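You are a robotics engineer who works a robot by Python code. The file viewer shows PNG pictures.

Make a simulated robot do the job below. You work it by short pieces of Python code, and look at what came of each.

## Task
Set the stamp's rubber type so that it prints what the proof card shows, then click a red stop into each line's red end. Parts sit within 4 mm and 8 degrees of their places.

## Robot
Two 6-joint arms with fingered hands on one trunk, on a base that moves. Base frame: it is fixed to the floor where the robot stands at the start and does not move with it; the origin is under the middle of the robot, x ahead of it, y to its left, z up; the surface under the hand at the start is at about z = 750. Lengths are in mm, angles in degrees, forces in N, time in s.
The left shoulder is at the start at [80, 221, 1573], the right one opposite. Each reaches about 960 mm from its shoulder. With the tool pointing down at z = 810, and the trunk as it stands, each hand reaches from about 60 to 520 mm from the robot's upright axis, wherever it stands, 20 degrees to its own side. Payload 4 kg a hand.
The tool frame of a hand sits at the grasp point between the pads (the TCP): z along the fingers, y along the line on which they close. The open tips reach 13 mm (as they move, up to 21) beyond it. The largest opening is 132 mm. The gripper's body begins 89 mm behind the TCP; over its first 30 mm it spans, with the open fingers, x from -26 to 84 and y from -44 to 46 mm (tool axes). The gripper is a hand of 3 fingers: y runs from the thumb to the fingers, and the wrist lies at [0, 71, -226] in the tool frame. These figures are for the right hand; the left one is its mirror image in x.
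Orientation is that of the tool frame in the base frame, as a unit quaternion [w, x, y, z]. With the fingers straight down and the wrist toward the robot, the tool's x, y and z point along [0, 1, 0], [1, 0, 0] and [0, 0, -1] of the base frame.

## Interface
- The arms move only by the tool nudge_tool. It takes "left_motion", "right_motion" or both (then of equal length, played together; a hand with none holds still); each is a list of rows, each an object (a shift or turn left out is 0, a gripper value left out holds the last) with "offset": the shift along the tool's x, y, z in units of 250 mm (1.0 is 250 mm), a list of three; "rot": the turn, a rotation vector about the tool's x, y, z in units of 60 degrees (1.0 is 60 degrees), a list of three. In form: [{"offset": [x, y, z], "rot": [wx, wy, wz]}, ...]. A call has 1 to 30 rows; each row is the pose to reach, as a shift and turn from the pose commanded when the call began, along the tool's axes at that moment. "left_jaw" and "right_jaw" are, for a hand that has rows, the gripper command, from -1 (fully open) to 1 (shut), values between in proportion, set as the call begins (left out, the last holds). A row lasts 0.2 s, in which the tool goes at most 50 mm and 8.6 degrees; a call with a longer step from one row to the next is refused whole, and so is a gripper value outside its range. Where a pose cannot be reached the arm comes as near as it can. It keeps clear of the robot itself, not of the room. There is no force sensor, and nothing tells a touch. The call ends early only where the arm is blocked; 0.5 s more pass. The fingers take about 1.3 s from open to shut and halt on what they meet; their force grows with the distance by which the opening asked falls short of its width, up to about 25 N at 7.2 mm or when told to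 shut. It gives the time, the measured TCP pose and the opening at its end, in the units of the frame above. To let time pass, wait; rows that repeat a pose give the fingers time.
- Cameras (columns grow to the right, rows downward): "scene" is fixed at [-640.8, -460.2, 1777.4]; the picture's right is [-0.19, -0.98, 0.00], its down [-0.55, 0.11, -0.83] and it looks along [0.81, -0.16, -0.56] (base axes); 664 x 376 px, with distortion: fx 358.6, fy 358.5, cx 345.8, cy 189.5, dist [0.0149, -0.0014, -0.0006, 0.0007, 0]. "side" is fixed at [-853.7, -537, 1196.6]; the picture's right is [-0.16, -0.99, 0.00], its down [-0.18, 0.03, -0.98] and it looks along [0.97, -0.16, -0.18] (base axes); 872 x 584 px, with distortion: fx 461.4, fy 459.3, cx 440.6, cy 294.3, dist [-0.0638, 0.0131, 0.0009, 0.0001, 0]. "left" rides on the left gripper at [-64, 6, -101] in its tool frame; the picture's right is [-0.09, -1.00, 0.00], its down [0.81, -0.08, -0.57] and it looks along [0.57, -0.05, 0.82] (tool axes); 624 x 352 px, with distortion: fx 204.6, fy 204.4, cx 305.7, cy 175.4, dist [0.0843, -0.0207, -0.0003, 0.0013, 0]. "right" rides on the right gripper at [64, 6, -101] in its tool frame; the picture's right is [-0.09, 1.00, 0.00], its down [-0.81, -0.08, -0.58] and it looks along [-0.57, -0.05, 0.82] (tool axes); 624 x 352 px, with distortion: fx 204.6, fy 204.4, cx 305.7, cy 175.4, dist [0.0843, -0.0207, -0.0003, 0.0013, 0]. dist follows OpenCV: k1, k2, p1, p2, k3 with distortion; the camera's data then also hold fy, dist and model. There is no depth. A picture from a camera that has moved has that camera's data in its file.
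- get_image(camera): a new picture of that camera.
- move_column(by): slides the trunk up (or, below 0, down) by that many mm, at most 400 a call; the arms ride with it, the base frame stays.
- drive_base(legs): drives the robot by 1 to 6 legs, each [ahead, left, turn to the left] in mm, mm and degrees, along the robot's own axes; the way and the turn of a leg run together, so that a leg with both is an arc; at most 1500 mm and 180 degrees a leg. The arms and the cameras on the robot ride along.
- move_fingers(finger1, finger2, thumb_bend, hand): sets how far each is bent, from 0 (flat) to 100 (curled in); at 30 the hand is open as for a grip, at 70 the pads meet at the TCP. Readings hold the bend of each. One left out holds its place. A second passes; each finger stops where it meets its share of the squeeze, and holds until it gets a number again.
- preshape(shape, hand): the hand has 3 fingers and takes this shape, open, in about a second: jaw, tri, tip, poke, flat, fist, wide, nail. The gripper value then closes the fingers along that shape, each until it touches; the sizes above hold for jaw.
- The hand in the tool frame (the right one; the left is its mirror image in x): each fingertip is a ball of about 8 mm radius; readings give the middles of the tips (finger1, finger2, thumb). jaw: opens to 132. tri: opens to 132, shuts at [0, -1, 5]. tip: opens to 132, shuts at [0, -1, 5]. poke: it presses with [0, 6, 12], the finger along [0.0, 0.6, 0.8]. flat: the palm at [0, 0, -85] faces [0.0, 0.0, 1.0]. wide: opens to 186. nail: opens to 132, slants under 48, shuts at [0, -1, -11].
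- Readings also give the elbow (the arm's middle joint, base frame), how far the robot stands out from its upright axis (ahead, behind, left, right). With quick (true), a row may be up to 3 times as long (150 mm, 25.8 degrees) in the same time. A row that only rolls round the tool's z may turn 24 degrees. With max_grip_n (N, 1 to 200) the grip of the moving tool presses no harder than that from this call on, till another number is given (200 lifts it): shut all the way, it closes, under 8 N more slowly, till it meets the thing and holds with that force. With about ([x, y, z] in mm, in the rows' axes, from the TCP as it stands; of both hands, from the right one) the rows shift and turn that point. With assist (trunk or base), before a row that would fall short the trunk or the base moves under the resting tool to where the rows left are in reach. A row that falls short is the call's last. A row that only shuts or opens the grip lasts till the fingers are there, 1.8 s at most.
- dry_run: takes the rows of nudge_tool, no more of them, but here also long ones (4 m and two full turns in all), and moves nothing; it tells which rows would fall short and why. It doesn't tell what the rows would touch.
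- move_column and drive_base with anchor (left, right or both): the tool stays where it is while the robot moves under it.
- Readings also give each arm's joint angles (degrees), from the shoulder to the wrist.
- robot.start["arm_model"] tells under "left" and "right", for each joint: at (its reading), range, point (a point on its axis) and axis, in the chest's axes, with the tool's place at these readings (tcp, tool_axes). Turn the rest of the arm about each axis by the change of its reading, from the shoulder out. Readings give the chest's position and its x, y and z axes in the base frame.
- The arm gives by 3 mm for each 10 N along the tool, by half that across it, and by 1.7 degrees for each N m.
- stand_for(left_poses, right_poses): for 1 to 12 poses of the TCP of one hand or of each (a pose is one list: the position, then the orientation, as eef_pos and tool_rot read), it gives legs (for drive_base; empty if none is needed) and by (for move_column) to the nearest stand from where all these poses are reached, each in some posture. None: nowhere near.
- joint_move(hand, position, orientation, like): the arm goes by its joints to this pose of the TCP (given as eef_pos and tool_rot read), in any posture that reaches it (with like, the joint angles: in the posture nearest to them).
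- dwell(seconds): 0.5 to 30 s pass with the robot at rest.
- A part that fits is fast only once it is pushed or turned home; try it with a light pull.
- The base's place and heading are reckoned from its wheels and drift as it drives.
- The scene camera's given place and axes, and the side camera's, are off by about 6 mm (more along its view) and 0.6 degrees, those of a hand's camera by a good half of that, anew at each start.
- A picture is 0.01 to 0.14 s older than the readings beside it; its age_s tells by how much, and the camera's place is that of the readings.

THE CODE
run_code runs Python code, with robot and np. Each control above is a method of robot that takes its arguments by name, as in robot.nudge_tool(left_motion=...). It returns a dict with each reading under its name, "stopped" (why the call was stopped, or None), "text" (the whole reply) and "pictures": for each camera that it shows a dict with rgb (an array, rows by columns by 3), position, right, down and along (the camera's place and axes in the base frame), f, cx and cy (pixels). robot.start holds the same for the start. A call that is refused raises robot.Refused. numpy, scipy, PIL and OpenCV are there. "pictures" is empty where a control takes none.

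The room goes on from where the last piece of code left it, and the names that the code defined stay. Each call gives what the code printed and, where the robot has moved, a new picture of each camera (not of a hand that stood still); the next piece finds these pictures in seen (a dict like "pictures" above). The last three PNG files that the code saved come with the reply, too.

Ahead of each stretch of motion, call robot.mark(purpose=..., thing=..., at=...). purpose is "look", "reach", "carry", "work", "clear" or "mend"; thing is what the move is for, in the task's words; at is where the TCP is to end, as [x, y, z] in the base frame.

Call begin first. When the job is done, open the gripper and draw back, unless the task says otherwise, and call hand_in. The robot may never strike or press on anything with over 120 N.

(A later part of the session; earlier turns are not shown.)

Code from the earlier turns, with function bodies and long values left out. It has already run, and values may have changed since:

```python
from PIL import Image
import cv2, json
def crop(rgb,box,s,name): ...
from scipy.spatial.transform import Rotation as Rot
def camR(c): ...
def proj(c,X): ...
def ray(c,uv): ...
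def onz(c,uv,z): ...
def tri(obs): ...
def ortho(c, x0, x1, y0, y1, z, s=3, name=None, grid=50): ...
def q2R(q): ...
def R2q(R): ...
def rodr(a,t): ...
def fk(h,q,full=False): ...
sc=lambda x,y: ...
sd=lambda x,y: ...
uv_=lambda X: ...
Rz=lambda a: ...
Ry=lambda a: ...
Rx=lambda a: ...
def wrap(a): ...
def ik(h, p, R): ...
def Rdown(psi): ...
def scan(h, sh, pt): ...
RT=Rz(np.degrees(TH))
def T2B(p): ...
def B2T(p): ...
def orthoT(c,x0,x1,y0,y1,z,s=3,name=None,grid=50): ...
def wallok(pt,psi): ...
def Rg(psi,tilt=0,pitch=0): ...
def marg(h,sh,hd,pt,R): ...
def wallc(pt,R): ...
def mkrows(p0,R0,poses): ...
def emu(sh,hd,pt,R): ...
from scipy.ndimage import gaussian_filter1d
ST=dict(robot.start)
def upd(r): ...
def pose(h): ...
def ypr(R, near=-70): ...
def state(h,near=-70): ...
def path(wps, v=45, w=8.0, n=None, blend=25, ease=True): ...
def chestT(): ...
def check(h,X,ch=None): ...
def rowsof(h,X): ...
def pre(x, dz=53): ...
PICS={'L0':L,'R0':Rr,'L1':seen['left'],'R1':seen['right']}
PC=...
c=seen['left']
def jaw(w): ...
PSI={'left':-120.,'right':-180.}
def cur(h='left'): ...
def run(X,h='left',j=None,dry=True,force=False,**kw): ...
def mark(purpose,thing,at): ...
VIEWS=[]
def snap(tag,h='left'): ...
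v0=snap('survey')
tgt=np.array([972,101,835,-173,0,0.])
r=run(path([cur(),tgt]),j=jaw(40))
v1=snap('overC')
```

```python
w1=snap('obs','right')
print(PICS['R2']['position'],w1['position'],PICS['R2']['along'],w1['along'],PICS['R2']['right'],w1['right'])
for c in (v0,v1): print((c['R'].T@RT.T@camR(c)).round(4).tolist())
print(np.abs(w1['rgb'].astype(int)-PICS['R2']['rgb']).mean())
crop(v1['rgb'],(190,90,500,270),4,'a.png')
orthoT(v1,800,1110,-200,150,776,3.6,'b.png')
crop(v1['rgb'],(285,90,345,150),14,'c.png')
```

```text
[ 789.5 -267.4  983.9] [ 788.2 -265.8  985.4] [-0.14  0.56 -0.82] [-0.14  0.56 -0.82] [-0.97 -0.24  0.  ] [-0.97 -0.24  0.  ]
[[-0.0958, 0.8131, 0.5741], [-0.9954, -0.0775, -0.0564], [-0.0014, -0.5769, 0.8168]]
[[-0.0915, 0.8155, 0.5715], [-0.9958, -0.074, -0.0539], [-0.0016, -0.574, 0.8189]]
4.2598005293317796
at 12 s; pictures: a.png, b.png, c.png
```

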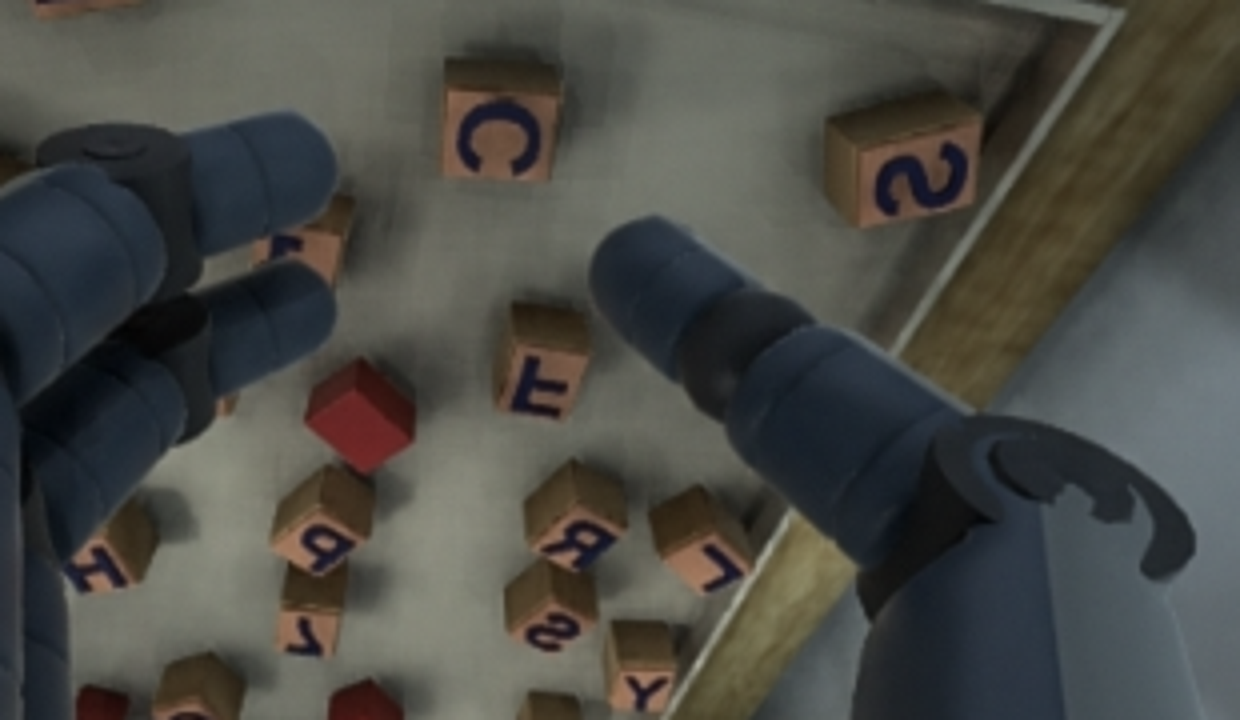

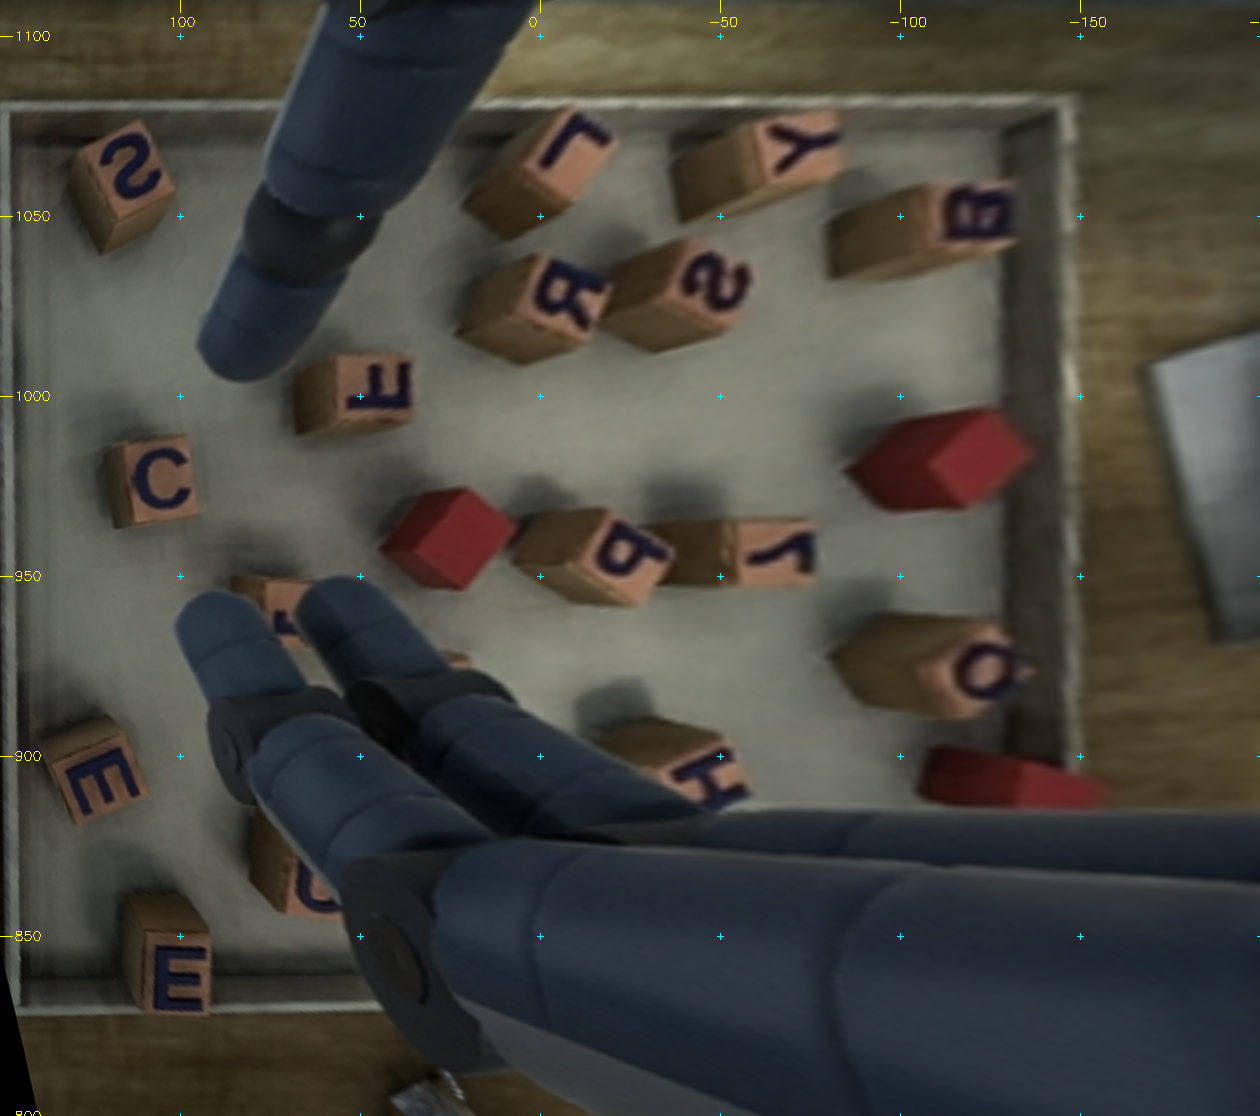

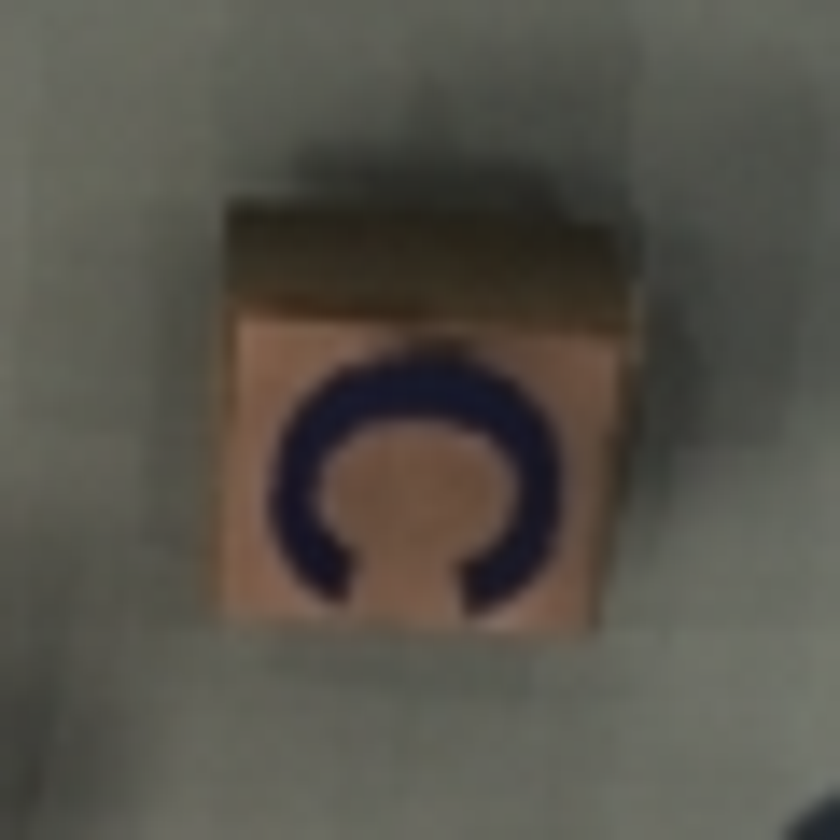

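```python
from scipy.optimize import least_squares
from scipy import ndimage as ndi
def cam(c,pc,Rc):
    d={k:c[k] for k in ('rgb','f','fy','cx','cy','dist')}; d.update(position=np.asarray(pc,float),right=Rc[:,0],down=Rc[:,1],along=Rc[:,2]); return d
def camT(c): return cam(c,B2T(c['position']),RT.T@camR(c))
def lettercen(cT,u,v,z,s=6,half=17):
    im=ortho(cT,u-half,u+half,v-half,v+half,z,s,grid=0).astype(float)
    f=(im[...,2]-im[...,0])/(im.sum(-1)+30)
    m=(f>-0.02)&(im.sum(-1)>8)&(im[...,1]<0.6*np.percentile(im[...,1],85))&(im[...,2]>im[...,1])
    lab,n=ndi.label(m)
    if n==0: return None
    best=max(range(1,n+1),key=lambda i:(lab==i).sum()); mm=lab==best
    if mm[0].any() or mm[-1].any() or mm[:,0].any() or mm[:,-1].any(): return None
    r,q=ndi.center_of_mass(mm); return np.array([u+half-(r+.5)/s,v+half-(q+.5)/s,z]),mm.sum()/s/s
c0,c1=camT(v0),camT(v1)
for k,(u,v,a) in PC.items():
    if k[0] in 'rs': continue
    A=lettercen(c0,u,v,776);B=lettercen(c1,u+3,v+3,776)
    if A and B:
        X,e=tri([(c0,proj(c0,A[0])),(c1,proj(c1,B[0]))]); print(k,A[0][:2],B[0][:2],round(A[1]),round(B[1]),X,e)
MP=np.array([-64,6,-101.]); MR=Rot.from_matrix([c['R'].T@RT.T@camR(c) for c in (v0,v1)]).mean().as_matrix()
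def toolcam(c,mp=None,mr=None): return cam(c,MP if mp is None else mp,MR if mr is None else mr)
def drawballs(img,ct,tips,box,s,col=(255,255,0),r=8):
    for t in tips:
        d=np.array(t)-ct['position']; L_=np.linalg.norm(d); d/=L_; a=np.cross(d,[0,0,1.]); a/=np.linalg.norm(a); b=np.cross(d,a)
        th=np.linspace(0,2*np.pi,40); pts=np.array(t)+r*(np.outer(np.cos(th),a)+np.outer(np.sin(th),b))
        uv=(proj(ct,pts)+.5-box[:2])*s; cv2.polylines(img,[np.int32(uv*8)],True,col,1,cv2.LINE_AA,3)
def zoom(c,box,s,g=1.0):
    im=np.asarray(c['rgb'])[box[1]:box[3],box[0]:box[2]].astype(np.float32)
    im=cv2.resize(im,None,fx=s,fy=s,interpolation=cv2.INTER_CUBIC); return np.uint8(np.clip(255*(np.clip(im,0,255)/255)**(1/g),0,255))
box=np.array([220,100,400,200]); im=zoom(v1,box,7,1.4); drawballs(im,toolcam(v1),v1['tips'],box,7); Image.fromarray(im).save('a.png')
box=np.array([110,90,490,210]); im=zoom(v0,box,4,1.4); drawballs(im,toolcam(v0),v0['tips'],box,4); Image.fromarray(im).save('b.png')
```

```text
C [972.95 106.65] [976.86 106.49] 31 85 [975.71 106.76 774.  ] [array([-0.5,  1.5]), array([-1.4, -1.5])]
O [ 914.59 -132.69] [ 917.72 -127.54] 7 33 [ 916.39 -136.04  771.15] [array([0. , 0.2]), array([-0.1, -0.1])]
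R [1030.33  -13.87] [1031.24   -9.06] 49 103 [1033.77  -14.42  771.31] [array([-0. , -0.2]), array([0.2, 0.2])]
E2 [890.5  119.42] [894.51 122.25] 119 121 [892.05 121.26 770.78] [array([-0.5,  0.8]), array([-0.7, -0.7])]
P [956.37 -31.48] [959.54 -27.47] 40 54 [959.26 -32.77 771.18] [array([-0. ,  0.4]), array([-0.3, -0.3])]
L [1071.65  -13.66] [1073.03  -10.03] 2 55 [1075.81  -14.27  771.99] [array([0. , 0.1]), array([-0.1, -0.1])]
Y [1065.64  -76.37] [1070.16  -75.7 ] 5 19 [1070.5   -78.25  773.07] [array([0.1, 0.9]), array([-0.8, -0.9])]
F [995.37  40.59] [999.5   43.91] 34 67 [1000.     40.73  770.76] [array([-0. ,  0.8]), array([-0.7, -0.7])]
at 12 s; pictures: a.png, b.png
```

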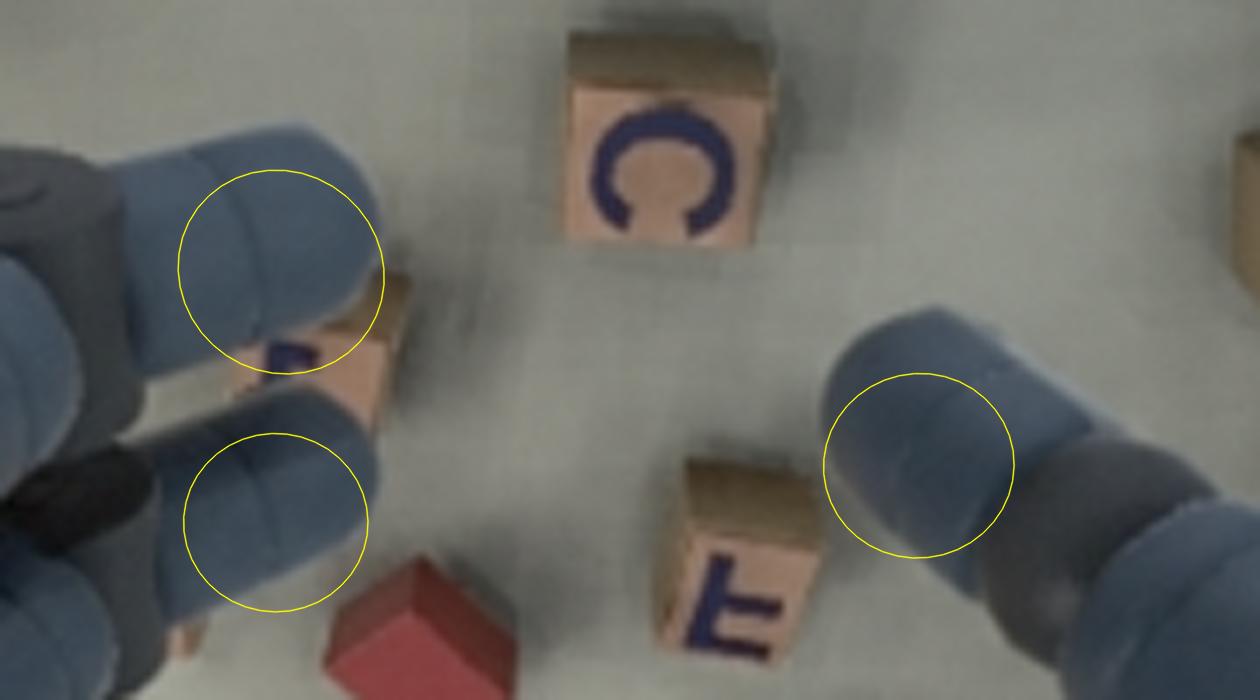

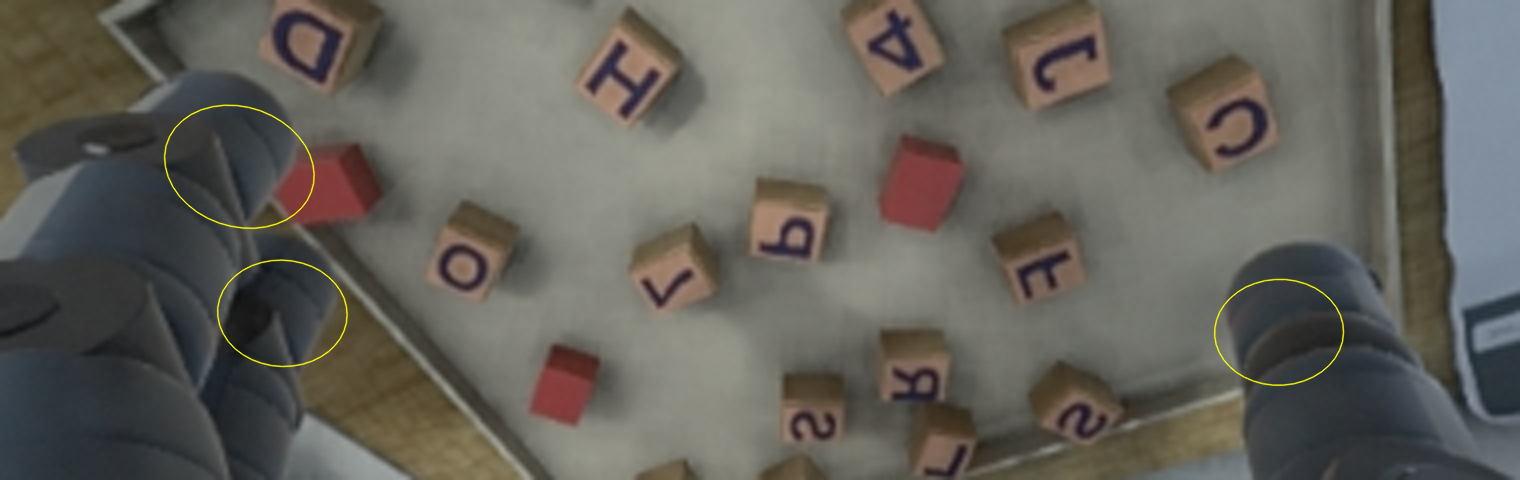

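```python
def toolpose0(c):
    cT=camT(c); Rc=camR(cT); R2=Rc@MR.T; p2=cT['position']-R2@MP
    return (c['p']+p2)/2, Rot.from_matrix([c['R'],R2]).mean().as_matrix()
rv=lambda w:Rot.from_rotvec(np.radians(w)).as_matrix()
HE=np.zeros(6)
def viewcam(c,he=None,d=None):
    he=HE if he is None else he; d=c.get('d',np.zeros(6)) if d is None else d
    if 'p0' not in c: c['p0'],c['R0']=toolpose0(c)
    p=c['p0']+d[:3]; R=rv(d[3:])@c['R0']
    return cam(c,p+R@(MP+he[:3]),R@rv(he[3:])@MR)
def patch(cT,u,v,a,z,hw,hl,s=4,ch=0):
    # piece-aligned patch: up = letter up
    y=hl-(np.arange(int(2*hl*s))+.5)/s; x=hw-(np.arange(int(2*hw*s))+.5)/s
    Y,Xx=np.meshgrid(y,x,indexing='ij'); ca,sa=np.cos(np.radians(a)),np.sin(np.radians(a))
    X=np.stack([u+Y*ca-Xx*sa,v+Y*sa+Xx*ca,np.full_like(Y,z)],-1); uv=proj(cT,X).astype(np.float32)
    im=cv2.remap(np.asarray(cT['rgb']).astype(np.float32),uv[...,0],uv[...,1],cv2.INTER_CUBIC)
    return im if ch is None else im[...,ch]
def match(ref,cT,u,v,a,z,rng=8,s=4):
    hl,hw=ref.shape[0]/2/s,ref.shape[1]/2/s
    big=patch(cT,u,v,a,z,hw+rng,hl+rng,s)
    R_=cv2.matchTemplate(cv2.GaussianBlur(big,(0,0),2),cv2.GaussianBlur(ref,(0,0),2),cv2.TM_CCOEFF_NORMED); i,j=np.unravel_index(np.argmax(R_),R_.shape)
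    if min(i,j)<1 or i>R_.shape[0]-2 or j>R_.shape[1]-2: return None,0
    di=(R_[i-1,j]-R_[i+1,j])/(2*(R_[i-1,j]-2*R_[i,j]+R_[i+1,j])); dj=(R_[i,j-1]-R_[i,j+1])/(2*(R_[i,j-1]-2*R_[i,j]+R_[i,j+1]))
    y=rng-(i+di)/s; x=rng-(j+dj)/s; ca,sa=np.cos(np.radians(a)),np.sin(np.radians(a))
    return np.array([u+y*ca-x*sa,v+y*sa+x*ca,z]),R_[i,j]
c0,c1=viewcam(v0),viewcam(v1)
OBS=[]
for k,(u,v,a) in PC.items():
    if k[0] in 'rs' or k in('E1','S3'): continue
    ref=patch(c0,u,v,a,776,9,10.5); X,sc_=match(ref,c1,u+3,v+3,a,776)
    print(k,None if X is None else (X[:2]-[u,v]).round(2),round(float(sc_),2))
    if sc_>.8: OBS.append((k,proj(c0,[u,v,776]),proj(c1,X)))
tipobs=[(v1,[-12,27,5.1],None),]
tp=np.array([[-12,27.2,5.1],[12,27.2,5.1],[0,-27.6,4.2]]); tuv=proj(toolcam(v1),tp)+[0.6,-5.6]
def res(x):
    he=x[:6]; d0=x[6:12]; d1=x[12:18]; z=x[18]; pts=np.c_[x[19:].reshape(-1,2),np.full(len(OBS),z)]
    r=[(proj(viewcam(v0,he,d0),pts)-[o[1] for o in OBS]).ravel()/.25,(proj(viewcam(v1,he,d1),pts)-[o[2] for o in OBS]).ravel()/.25,he/[2.5,2.5,2.5,.3,.3,.3]]
    r+=[d/[.6,.6,.6,.1,.1,.1] for d in (d0,d1)]
    r.append((proj(toolcam(v1,MP+he[:3],rv(he[3:])@MR),tp)-tuv).ravel()/1.5)
    return np.concatenate(r)
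x0=np.r_[np.zeros(18),772,np.array([PC[o[0]][:2] for o in OBS],float).ravel()]
s=least_squares(res,x0); print(s.x[:6],s.x[6:12],s.x[12:18],s.x[18],s.cost,len(OBS)); print(np.sqrt(np.diag(np.linalg.inv(s.jac.T@s.jac)))[:19]); print(s.fun[-6:]*1.5)
```

```text
C [3.89 3.01] 0.97
H [4.14 2.93] 0.77
O [4.2 3.8] 0.72
R [4.02 3.15] 0.89
E2 [3.49 2.72] 0.96
S1 [4.49 2.88] 0.86
S2 [4.46 7.29] 0.45
P [3.83 3.3 ] 0.95
A [11.67  2.26] 0.47
D [2.65 6.04] 0.14
4 None 0.0
J [4.31 8.07] 0.43
U [3.14 2.73] 0.34
L [4.93 2.89] 0.96
Y [4.81 2.88] 0.94
F [4.16 2.69] 0.95
7 [4.07 3.21] 0.92
B [4.59 3.2 ] 0.71
[ 2.55  0.06 -1.2  -0.    0.22 -0.02] [ 0.06  0.19  0.47  0.   -0.05  0.02] [-0.06 -0.19 -0.47  0.02  0.03 -0.01] 776.0022036088617 2.8894417851162917 9
[0.91 0.67 1.45 0.16 0.14 0.25 0.55 0.56 0.5  0.1  0.09 0.08 0.55 0.56 0.5  0.09 0.09 0.09 1.51]
[-0.28 -0.38 -0.27  0.37  0.13  0.21]
at 12 s; pictures: none, as the robot has not moved
```

```python
HE=s.x[:6].copy(); v0['d']=s.x[6:12].copy(); v1['d']=s.x[12:18].copy()
c0,c1=viewcam(v0),viewcam(v1)
def boxpts(u,v,a,w,l,z0,z1):
    R=Rz(a); o=[]
    for z in (z0,z1):
        for sy,sx in ((1,1),(1,-1),(-1,-1),(-1,1)): o.append(np.array([u,v,z])+R@[sy*l/2,sx*w/2,0])
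    return np.array(o)
EDG=[(0,1),(1,2),(2,3),(3,0),(4,5),(5,6),(6,7),(7,4),(0,4),(1,5),(2,6),(3,7)]
def drawbox(im,cT,B,box,s,col=(255,255,0),edges=EDG):
    for i,j in edges:
        uv=(proj(cT,np.linspace(B[i],B[j],6))+.5-np.array(box[:2]))*s
        if np.abs(uv).max()<5000: cv2.polylines(im,[np.int32(uv*8)],False,col,1,cv2.LINE_AA,3)
def tile(cT,X,half=26,s=8,g=1.6):
    uv=proj(cT,X); x0=int(np.clip(uv[0]-half,0,624-2*half)); y0=int(np.clip(uv[1]-half,0,352-2*half)); box=np.array([x0,y0,x0+2*half,y0+2*half]); return zoom(cT,box,s,g),box
out=[]
for cT,k,du,dv in ((c1,'C',0,0),(c1,'E2',0,0),(c1,'S3',0,0),(c1,'E1',0,0),(c0,'U',0,0),(c0,'sp',0,0),(c0,'E2',0,0),(c1,'r1',0,0)):
    u,v,a=PC[k]; im,box=tile(cT,np.array([u+3,v+2,768.]),26,7); out.append(im); print(k,box)
Image.fromarray(np.vstack([np.hstack(out[:4]),np.hstack(out[4:])])).save('a.png')
out=[np.uint8(255*(np.clip(patch(cT,PC[k][0]+2,PC[k][1]+1,PC[k][2],775,20,20,9,None),0,255)/255)**(1/1.6)) for cT,k in ((c1,'C'),(c1,'E2'),(c1,'S3'),(c1,'E1'),(c0,'U'),(c0,'sp'),(c0,'E2'),(c1,'r1'))]
Image.fromarray(np.vstack([np.hstack(out[:4]),np.hstack(out[4:])])).save('b.png')
```

```text
C [285  92 337 144]
E2 [180  42 232  94]
S3 [387 103 439 155]
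E1 [104  53 156 105]
U [327   3 379  55]
sp [276  11 328  63]
E2 [402   1 454  53]
r1 [253 167 305 219]
at 12 s; pictures: a.png, b.png
```

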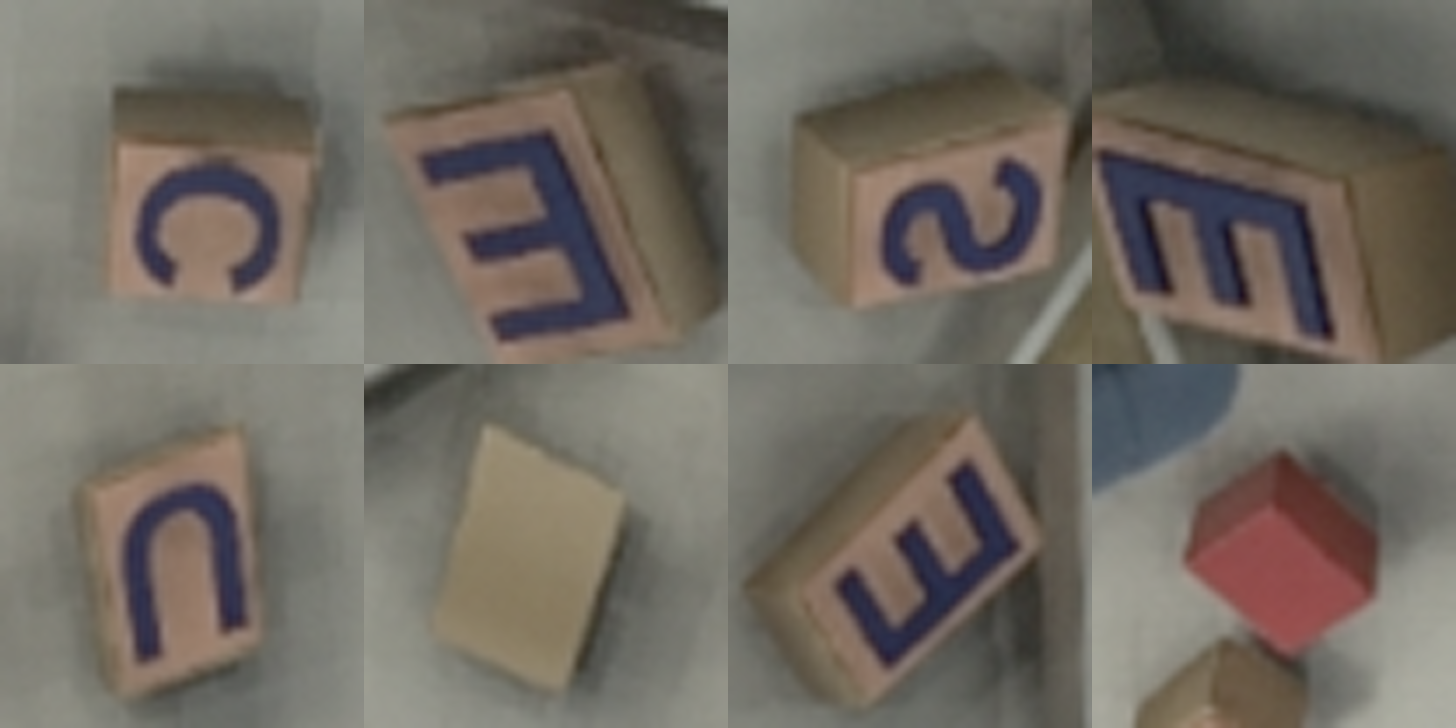

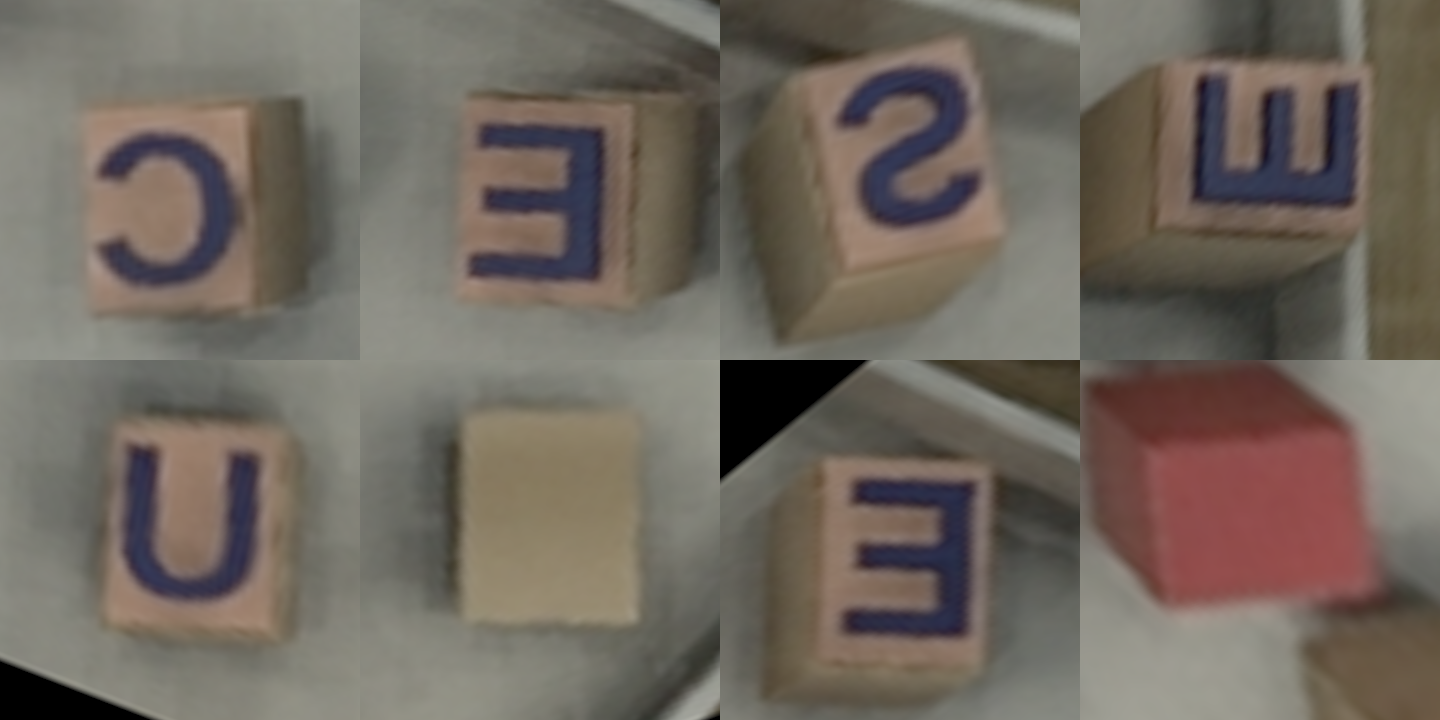

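```python
PC['E1']=[838,101,180];PC['S3']=[1061,112,30];PC['r1'][2]=-40;PC['r3'][2]=85
for k in PC:
    if k not in('E1','S3'): PC[k][0]+=2.0; PC[k][1]+=0.5
FACES={'top':(4,5,6,7),'bot':(0,1,2,3),'a':(0,1,5,4),'b':(1,2,6,5),'c':(2,3,7,6),'d':(3,0,4,7)}
def visedges(B,pc):
    cen=B.mean(0); fr={n:np.dot(B[list(f)].mean(0)-cen,pc-B[list(f)].mean(0))>0 for n,f in FACES.items()}
    out=[]
    for i,j in EDG:
        fs=[n for n,f in FACES.items() if i in f and j in f]; k=sum(fr[n] for n in fs)
        if k==1: out.append((i,j,'sil'))
        elif k==2 and 'top' in fs: out.append((i,j,'top'))
    return out
def profile(cT,A,Bp,t0,t1,rng,sign_pt):
    t=np.linspace(t0,t1,14)[:,None]; X=A+(Bp-A)*t; uv=proj(cT,X); d=uv[-1]-uv[0]; Ln=np.linalg.norm(d)
    if Ln<2 or uv.min()<rng+1 or uv[:,0].max()>622-rng or uv[:,1].max()>350-rng: return None
    n=np.array([-d[1],d[0]])/Ln
    if np.dot(n,uv.mean(0)-sign_pt)<0: n=-n
    o=np.arange(-rng,rng+.01,.25); G=(uv[:,None,:]+o[None,:,None]*n).astype(np.float32)
    pr=cv2.remap(np.asarray(cT['rgb']).astype(np.float32),G[...,0],G[...,1],cv2.INTER_CUBIC).mean(0)
    return o,pr,n,(t0+t1)/2,Ln
def peak(o,f,sg,lim):
    g=sg*gaussian_filter1d(f,2.5,order=1)*4; m=np.abs(o)<=lim; i=np.argmax(np.where(m,g,-9e9))
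    if i<=0 or i>=len(o)-1 or abs(o[i])>=lim: return None,0
    den=g[i-1]-2*g[i]+g[i+1]
    return o[i]+(0.25*(g[i-1]-g[i+1])/(2*den) if den<0 else 0),g[i]
def measure_box(cT,B,kind,lim=3):
    M=[]; cen=proj(cT,B.mean(0)); ctop=proj(cT,B[4:].mean(0))
    for i,j,ty in visedges(B,cT['position']):
        for t0,t1 in ((.15,.5),(.5,.85)):
            q=profile(cT,B[i],B[j],t0,t1,lim+2.5,cen if ty=='sil' else ctop)
            if q is None: continue
            o,pr,n,t,Ln=q; sm=pr.sum(1)+15
            if ty=='sil':
                f=(pr[:,0]-pr[:,1 if kind=='r' else 2])/sm
                x,g=peak(o,f,-1,lim)
                if x is None or g<0.015: continue
                fo=np.interp(x+2.2,o,(pr[:,0]-pr[:,2])/sm)
                if fo<-0.005 or fo>0.085: continue
                if kind=='r' and np.interp(x-2,o,f)<.15: continue
                if kind!='r' and (np.interp(x-1.5,o,f)<.07 or np.interp(x-1.5,o,(pr[:,0]-pr[:,1])/sm)>.2): continue
            else:
                x,g=peak(o,np.log(pr[:,0]+5),-1,min(lim,2))
                if x is None or g<0.06: continue
            M.append((i,j,t,n,proj(cT,B[i]+(B[j]-B[i])*t)+x*n,ty,min(1,Ln/6)))
    return M
DIM={'w':20.,'l':24.,'zf':753.,'zt':775.,'zs':768.,'wr':18.,'lr':24.,'zr':775.}
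def pbox(k,p=None,D=None):
    D=D or DIM; u,v,a=PC[k] if p is None else p
    if k[0]=='r': return boxpts(u,v,a,D['wr'],D['lr'],D['zf'],D['zr'])
    return boxpts(u,v,a,D['w'],D['l'],D['zf'],D['zs'] if k=='sp' else D['zt'])
def eres(cT,B,M):
    if not M: return np.zeros(0)
    X=np.array([B[m[0]]+(B[m[1]]-B[m[0]])*m[2] for m in M]); uv=proj(cT,X)
    return np.array([np.dot(uv[i]-m[4],m[3])*m[6] for i,m in enumerate(M)])
def fitpiece(k,cams,p=None,lims=(4,3,2)):
    p=np.array(PC[k] if p is None else p,float); p0=p.copy()
    for lim in lims:
        Ms=[measure_box(c,pbox(k,p),k[0],lim) for c in cams]
        s_=least_squares(lambda x:np.concatenate([eres(c,pbox(k,x),M)/.4 for c,M in zip(cams,Ms)]+[(x-p0)/[4,4,10]]),p,loss='soft_l1'); p=s_.x
    return p,sum(len(M) for M in Ms),np.sqrt(np.mean(s_.fun**2))*.4
for it in range(2):
    for k in PC:
        p,n,e=fitpiece(k,[c0,c1]); PC[k]=list(p)
    keys=list(PC); dk=list(DIM); Ms={(k,i):measure_box(c,pbox(k),k[0],2.5) for k in keys for i,c in enumerate((c0,c1))}
    def res(x):
        D=dict(zip(dk,x[:8])); return np.concatenate([eres((c0,c1)[i],pbox(k,x[8+3*keys.index(k):11+3*keys.index(k)],D),M)/.4 for (k,i),M in Ms.items()]+[(x-x0)/10])
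    x0=np.r_[[DIM[k] for k in dk],np.ravel([PC[k] for k in keys])]
    s2=least_squares(res,x0,loss='soft_l1'); DIM=dict(zip(dk,s2.x[:8])); print({k:round(v,2) for k,v in DIM.items()},np.sqrt(np.mean(s2.fun**2))*.4)
    for i,k in enumerate(keys): PC[k]=list(s2.x[8+3*i:11+3*i])
print({k:np.round(v,1).tolist() for k,v in PC.items()})
out=[np.uint8(255*(np.clip(patch(c1 if k in('E1','S3') else c0,*PC[k],DIM['zt'],17,17,5,None),0,255)/255)**(1/1.6)) for k in PC]
Image.fromarray(np.vstack([np.hstack(out[i:i+8]) for i in (0,8,16)])).save('a.png')
box=np.array([160,0,460,240]); im=zoom(c0,box,4,1.5)
for k in PC: B=pbox(k); drawbox(im,c0,B,box,4,edges=[e[:2] for e in visedges(B,c0['position'])])
Image.fromarray(im).save('b.png')
```

```text
{'w': np.float64(19.72), 'l': np.float64(23.47), 'zf': np.float64(756.64), 'zt': np.float64(775.29), 'zs': np.float64(769.42), 'wr': np.float64(18.37), 'lr': np.float64(22.09), 'zr': np.float64(773.65)} 0.5162731154534422
{'w': np.float64(19.79), 'l': np.float64(23.48), 'zf': np.float64(757.13), 'zt': np.float64(775.49), 'zs': np.float64(771.02), 'wr': np.float64(18.69), 'lr': np.float64(22.36), 'zr': np.float64(772.62)} 0.48566143286263874
{'C': [977.3, 101.3, 189.4], 'H': [891.7, -53.0, 113.2], 'O': [922.7, -130.5, 27.9], 'R': [1029.1, -12.9, 66.6], 'E1': [837.8, 102.0, 181.0], 'E2': [892.8, 118.3, 113.9], 'S1': [1034.0, -55.7, -34.7], 'S2': [1070.3, 37.0, 40.8], 'S3': [1065.2, 110.2, 26.7], 'P': [955.2, -30.8, 57.0], 'A': [847.5, -64.1, -129.0], 'D': [849.5, -125.0, 24.4], '4': [914.4, 20.0, 8.4], 'J': [939.2, 60.9, 88.5], 'U': [864.8, 55.5, -6.3], 'L': [1069.6, -14.8, 142.2], 'Y': [1071.7, -79.4, 100.6], 'sp': [848.3, 8.3, -42.8], 'r1': [960.8, 12.7, -40.8], 'r2': [984.1, -137.5, 41.9], 'r3': [885.3, -159.0, 77.2], 'F': [1003.6, 40.5, -89.6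], '7': [956.5, -72.8, -90.6], 'B': [1052.0, -128.0, -87.0]}
at 12 s; pictures: a.png, b.png
```

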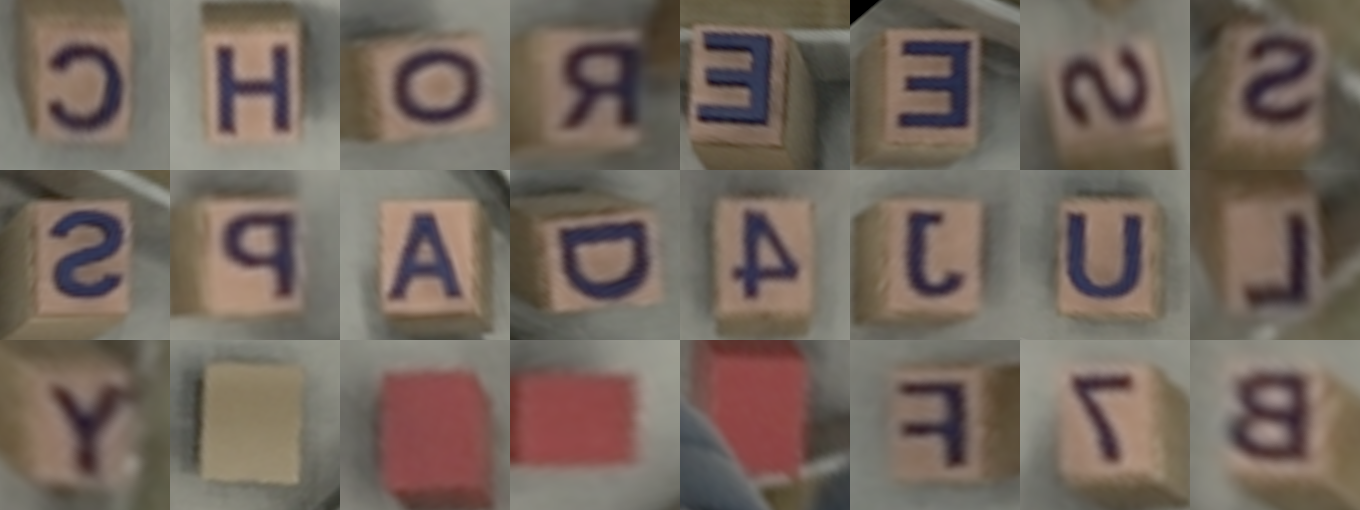

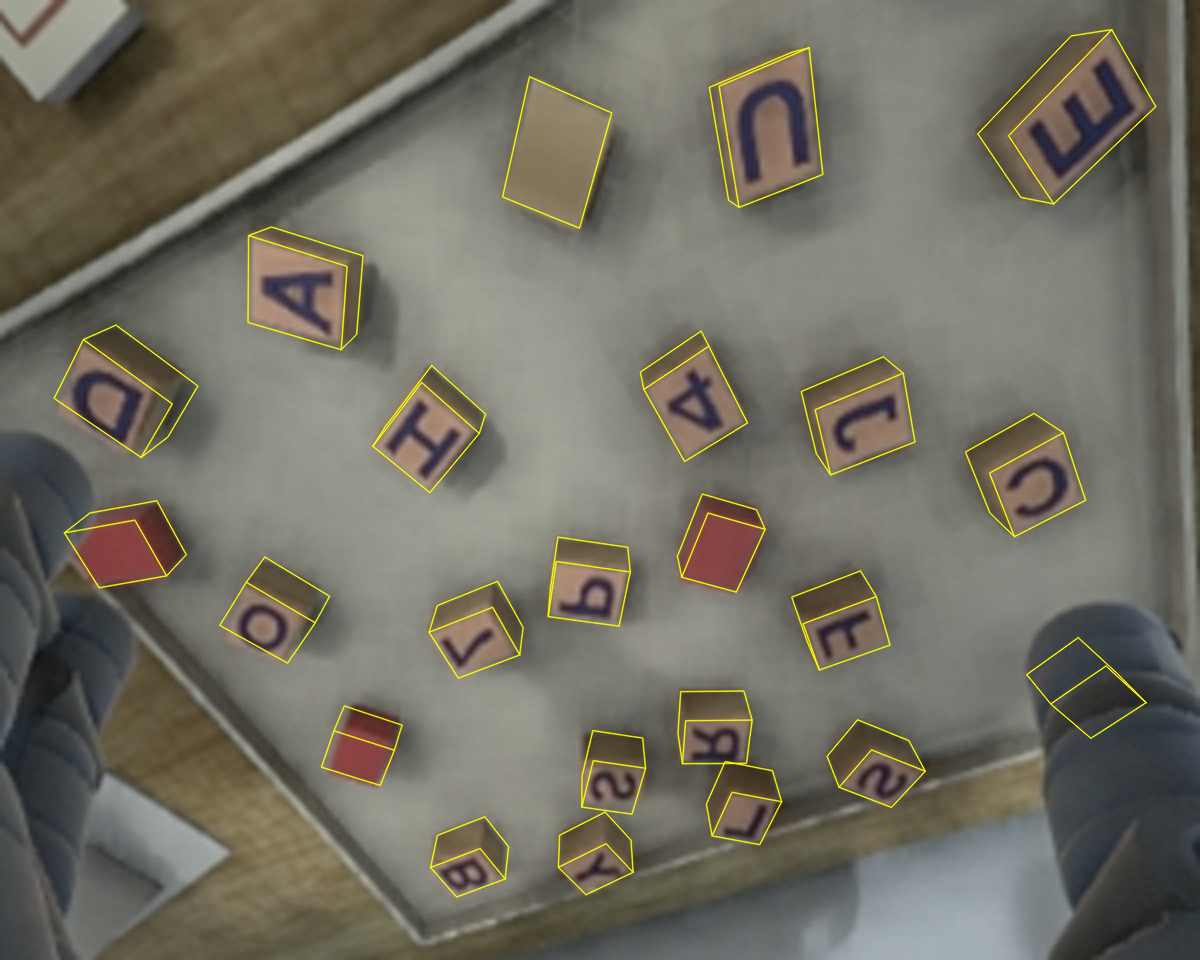

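```python
PC['O'][2]=125;PC['S1'][2]=62;PC['D'][2]=124;PC['r2'][2]=130
for k in('O','S1','D','r2'): p,n,e=fitpiece(k,[c0,c1]); PC[k]=list(p); print(k,p,n,e)
def TC(): return toolcam(v1,MP+HE[:3],rv(HE[3:])@MR)
def onx(ct,uv,x):
    d=ray(ct,uv); return ct['position']+d*((x-ct['position'][0])/d[:,0])[:,None]
f4=lambda x,y:(190+x/4-.5,90+y/4-.5)
print('thumb',onx(TC(),[f4(645,270),f4(745,355),f4(850,430),f4(950,520)],0))
print('f1',onx(TC(),[f4(285,165),f4(145,215),f4(60,260),(155,188)],-12))
print('f2',onx(TC(),[f4(285,310),f4(165,365),f4(80,430)],12))
# view rectified on the plane x_tool = 0 and -12
def planex(c,x,s=8):
    y=80-(np.arange(160*s)+.5)/s; z=-60+(np.arange(85*s)+.5)/s; Zz,Y=np.meshgrid(z,y,indexing='ij')
    uv=proj(toolcam(c,MP+HE[:3],rv(HE[3:])@MR),np.stack([np.full_like(Y,x),Y,Zz],-1)).astype(np.float32)
    im=cv2.remap(np.asarray(c['rgb']),uv[...,0],uv[...,1],cv2.INTER_CUBIC); im=np.uint8(255*(im/255)**(1/1.6))
    for yy in range(-70,80,10):
        for zz in range(-50,25,10): cv2.drawMarker(im,(int((80-yy)*s),int((zz+60)*s)),(255,255,0) if yy and zz else (255,0,0),cv2.MARKER_CROSS,6,1)
    return im
Image.fromarray(np.vstack([planex(v1,-12),planex(v1,0)])).save('a.png')
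crop(seen['side']['rgb'],(240,230,310,330),10,'b.png')
```

```text
O [ 923.35 -132.3   124.32] 30 0.4320795207484374
S1 [1032.75  -54.41   63.35] 31 0.5013767280224033
D [ 849.24 -127.43  119.59] 16 0.5088326772370855
r2 [ 984.17 -136.35  129.6 ] 30 0.30728152467252234
thumb [[  0.   -27.87   8.2 ]
 [  0.   -37.49 -12.88]
 [ -0.   -46.02 -26.98]
 [  0.   -51.1  -40.61]]
f1 [[-12.    27.05   8.52]
 [-12.    40.72 -10.07]
 [-12.    45.99 -22.17]
 [-12.    52.47 -46.27]]
f2 [[ 12.    27.68   7.27]
 [ 12.    41.44  -8.99]
 [ 12.    47.54 -23.32]]
at 12 s; pictures: a.png, b.png
```

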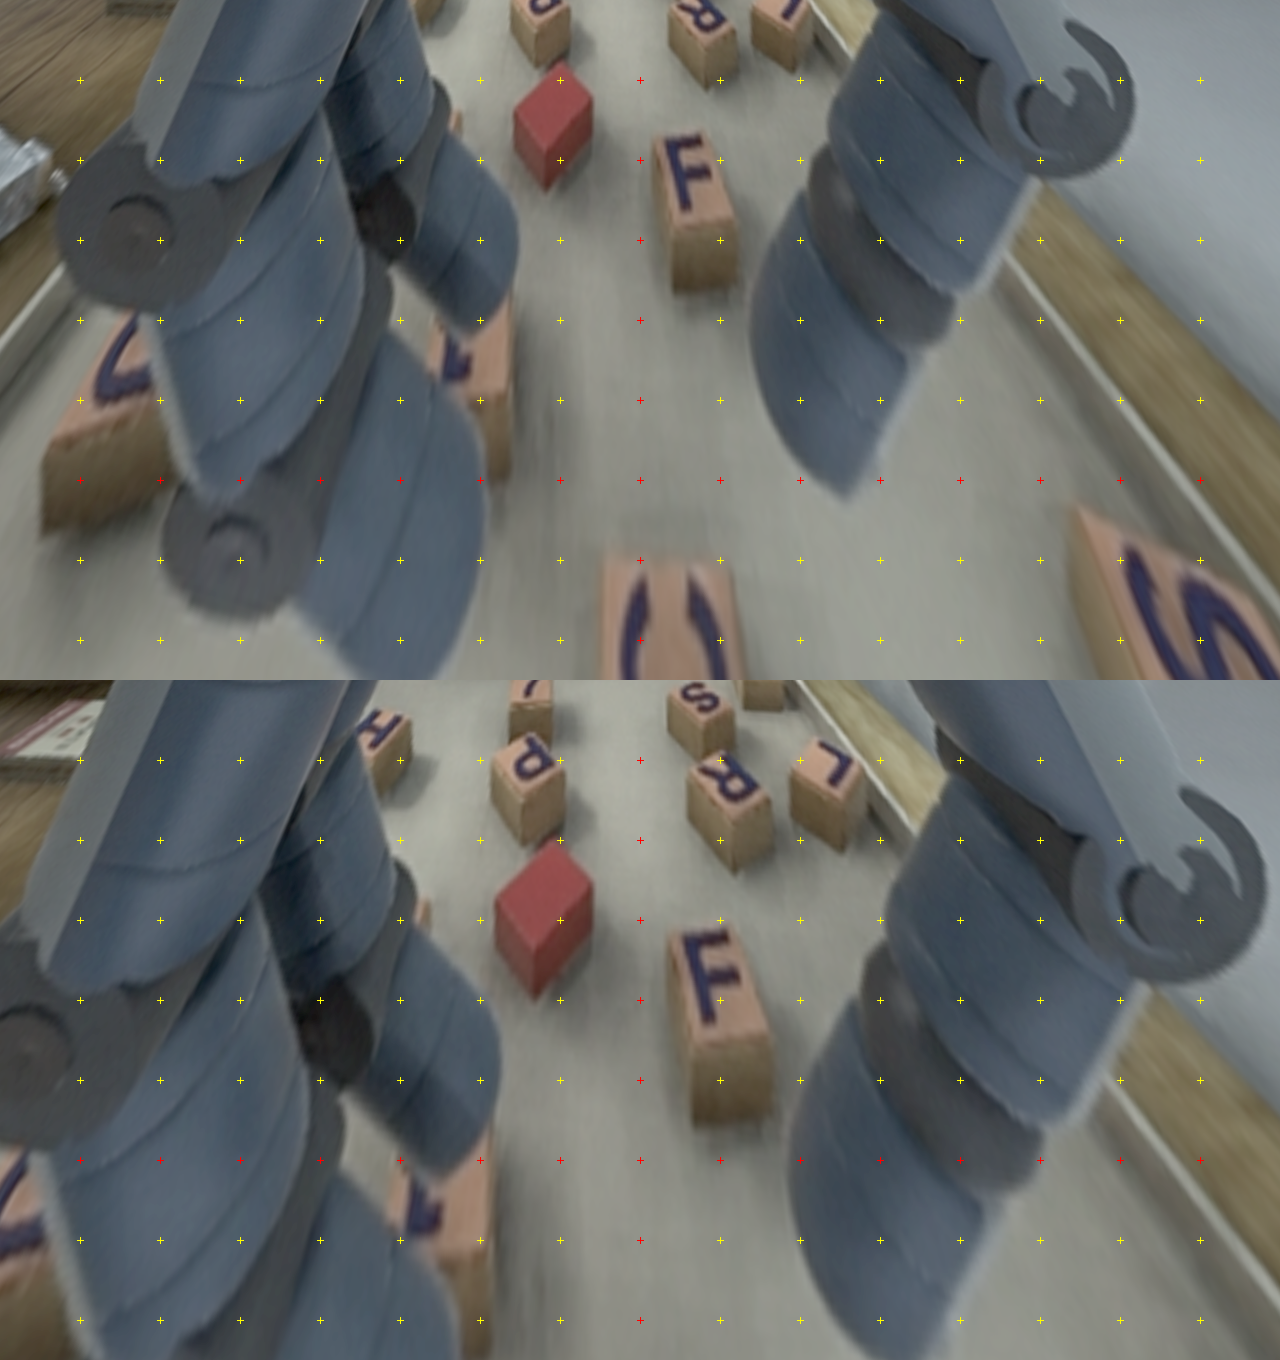

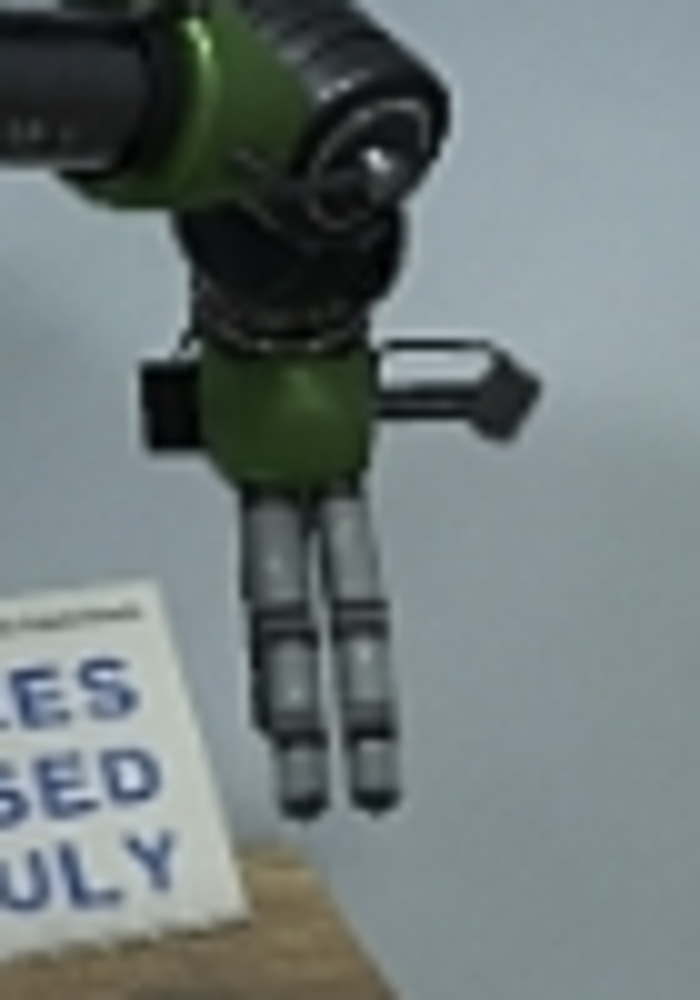

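```python
def truepose(c):
    d=c.get('d',np.zeros(6)); return c['p0']+d[:3], rv(d[3:])@c['R0']
def sdbox(P_,B):
    c=B.mean(0); ax=np.array([B[0]-B[3],B[0]-B[1],B[4]-B[0]]); h=np.linalg.norm(ax,axis=1)/2; ax=ax/(2*h[:,None])
    q=np.abs((P_-c)@ax.T)-h; return np.linalg.norm(np.maximum(q,0),axis=1)+np.minimum(q.max(1),0)
def handballs(w):
    yt=w/2+8.3; o=[]
    sl=np.radians(42+(37-w)*.3); st_=np.radians(30+(37-w)*.3)
    for ch in ([(x,yt,5,8),(x,yt+23*np.sin(sl),5-23*np.cos(sl),9),(x,50-(37-w)*.2,-47,11)] for x in(-12,12)):
        o+= [np.linspace(ch[0],ch[1],10),np.linspace(ch[1],ch[2],8)]
    ch=[(0,-yt-.5,4.3,8),(0,-yt-.5-20*np.sin(st_),4.3-20*np.cos(st_),9),(0,-54+(37-w)*.2,-44.5,11)]
    o+=[np.linspace(ch[0],ch[1],10),np.linspace(ch[1],ch[2],8)]
    return np.vstack(o)
GONE=set()
def clear(k,x,w):
    H=handballs(w); Pn=x[:3]+H[:,:3]@Rg(*x[3:6]).T
    d={j:(sdbox(Pn,pbox(j))-H[:,3]).min() for j in PC if j!=k and j not in GONE}
    for nm,B in RIM.items(): d[nm]=(sdbox(Pn,B)-H[:,3]).min()
    j=min(d,key=d.get); return j,round(float(d[j]),1)
# tray rim by triangulation
print(tri([(c0,(266.3,234.5)),(c1,(343.5,290.5))]), onz(c1,[(468.5,93),(84,0.5)],765),onz(c0,[(137,93.5)],765))
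CMD=list(truepose(v1)); ERR=np.zeros(6); HIST=[]
def cmdstate(): return np.r_[CMD[0],ypr(CMD[1],PSI['left'])]
def go(X,j=None,dry=True,**kw):
    global CMD
    X=np.asarray(X,float); m,q=check('left',X)
    if dry:
        d=robot.dry_run(left_motion=mkrows(*CMD,[(x[:3],Rg(*x[3:6])) for x in X[:30]]))
        if 'would fall short' in d['text']: print('NOT RUN',m.round(),d['text'][:300]); raise RuntimeError('short')
    for i in range(0,len(X),30):
        Y=X[i:i+30]; a={'left_motion':mkrows(*CMD,[(x[:3],Rg(*x[3:6])) for x in Y])}
        if j is not None and i==0: a['left_jaw']=j
        r=upd(robot.nudge_tool(**a,**kw)); PSI['left']=Y[-1][3]; CMD=[Y[-1][:3].copy(),Rg(*Y[-1][3:6])]
        ex=[l for l in r['text'].split('\n') if 'short' in l or 'block' in l or 'back' in l]
        if r.get('stopped') or ex: print(r['text']); raise RuntimeError('stopped')
    e=cur()-X[-1]; HIST.append((X[-1].copy(),e)); print(f"t {ST['clock']} rows {len(X)} margin {m.min():.0f} read-cmd {e.round(1)} open {ST['left_grip_width']} chest {ST['chest position'][2]}")
    return r
def grip(j,n=None):
    kw={} if n is None else {'max_grip_n':n}
    r=upd(robot.nudge_tool(left_motion=[{'offset':[0,0,0],'rot':[0,0,0]}],left_jaw=j,**kw)); print('t',ST['clock'],'open',ST['left_grip_width'],ST['left_fingertips'],ST['left_bend']); return r
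print(cmdstate())
```

```text
(array([1094.01, -173.4 ,  764.3 ]), [array([0. , 0.4]), array([-0.3, -0.4])]) [[1089.77  145.3   765.  ]
 [ 821.96  141.3   765.  ]] [[ 823.86 -176.8   765.  ]]
[ 970.03  101.3   835.76 -173.     -0.04    0.13]
at 12 s; pictures: none, as the robot has not moved
```

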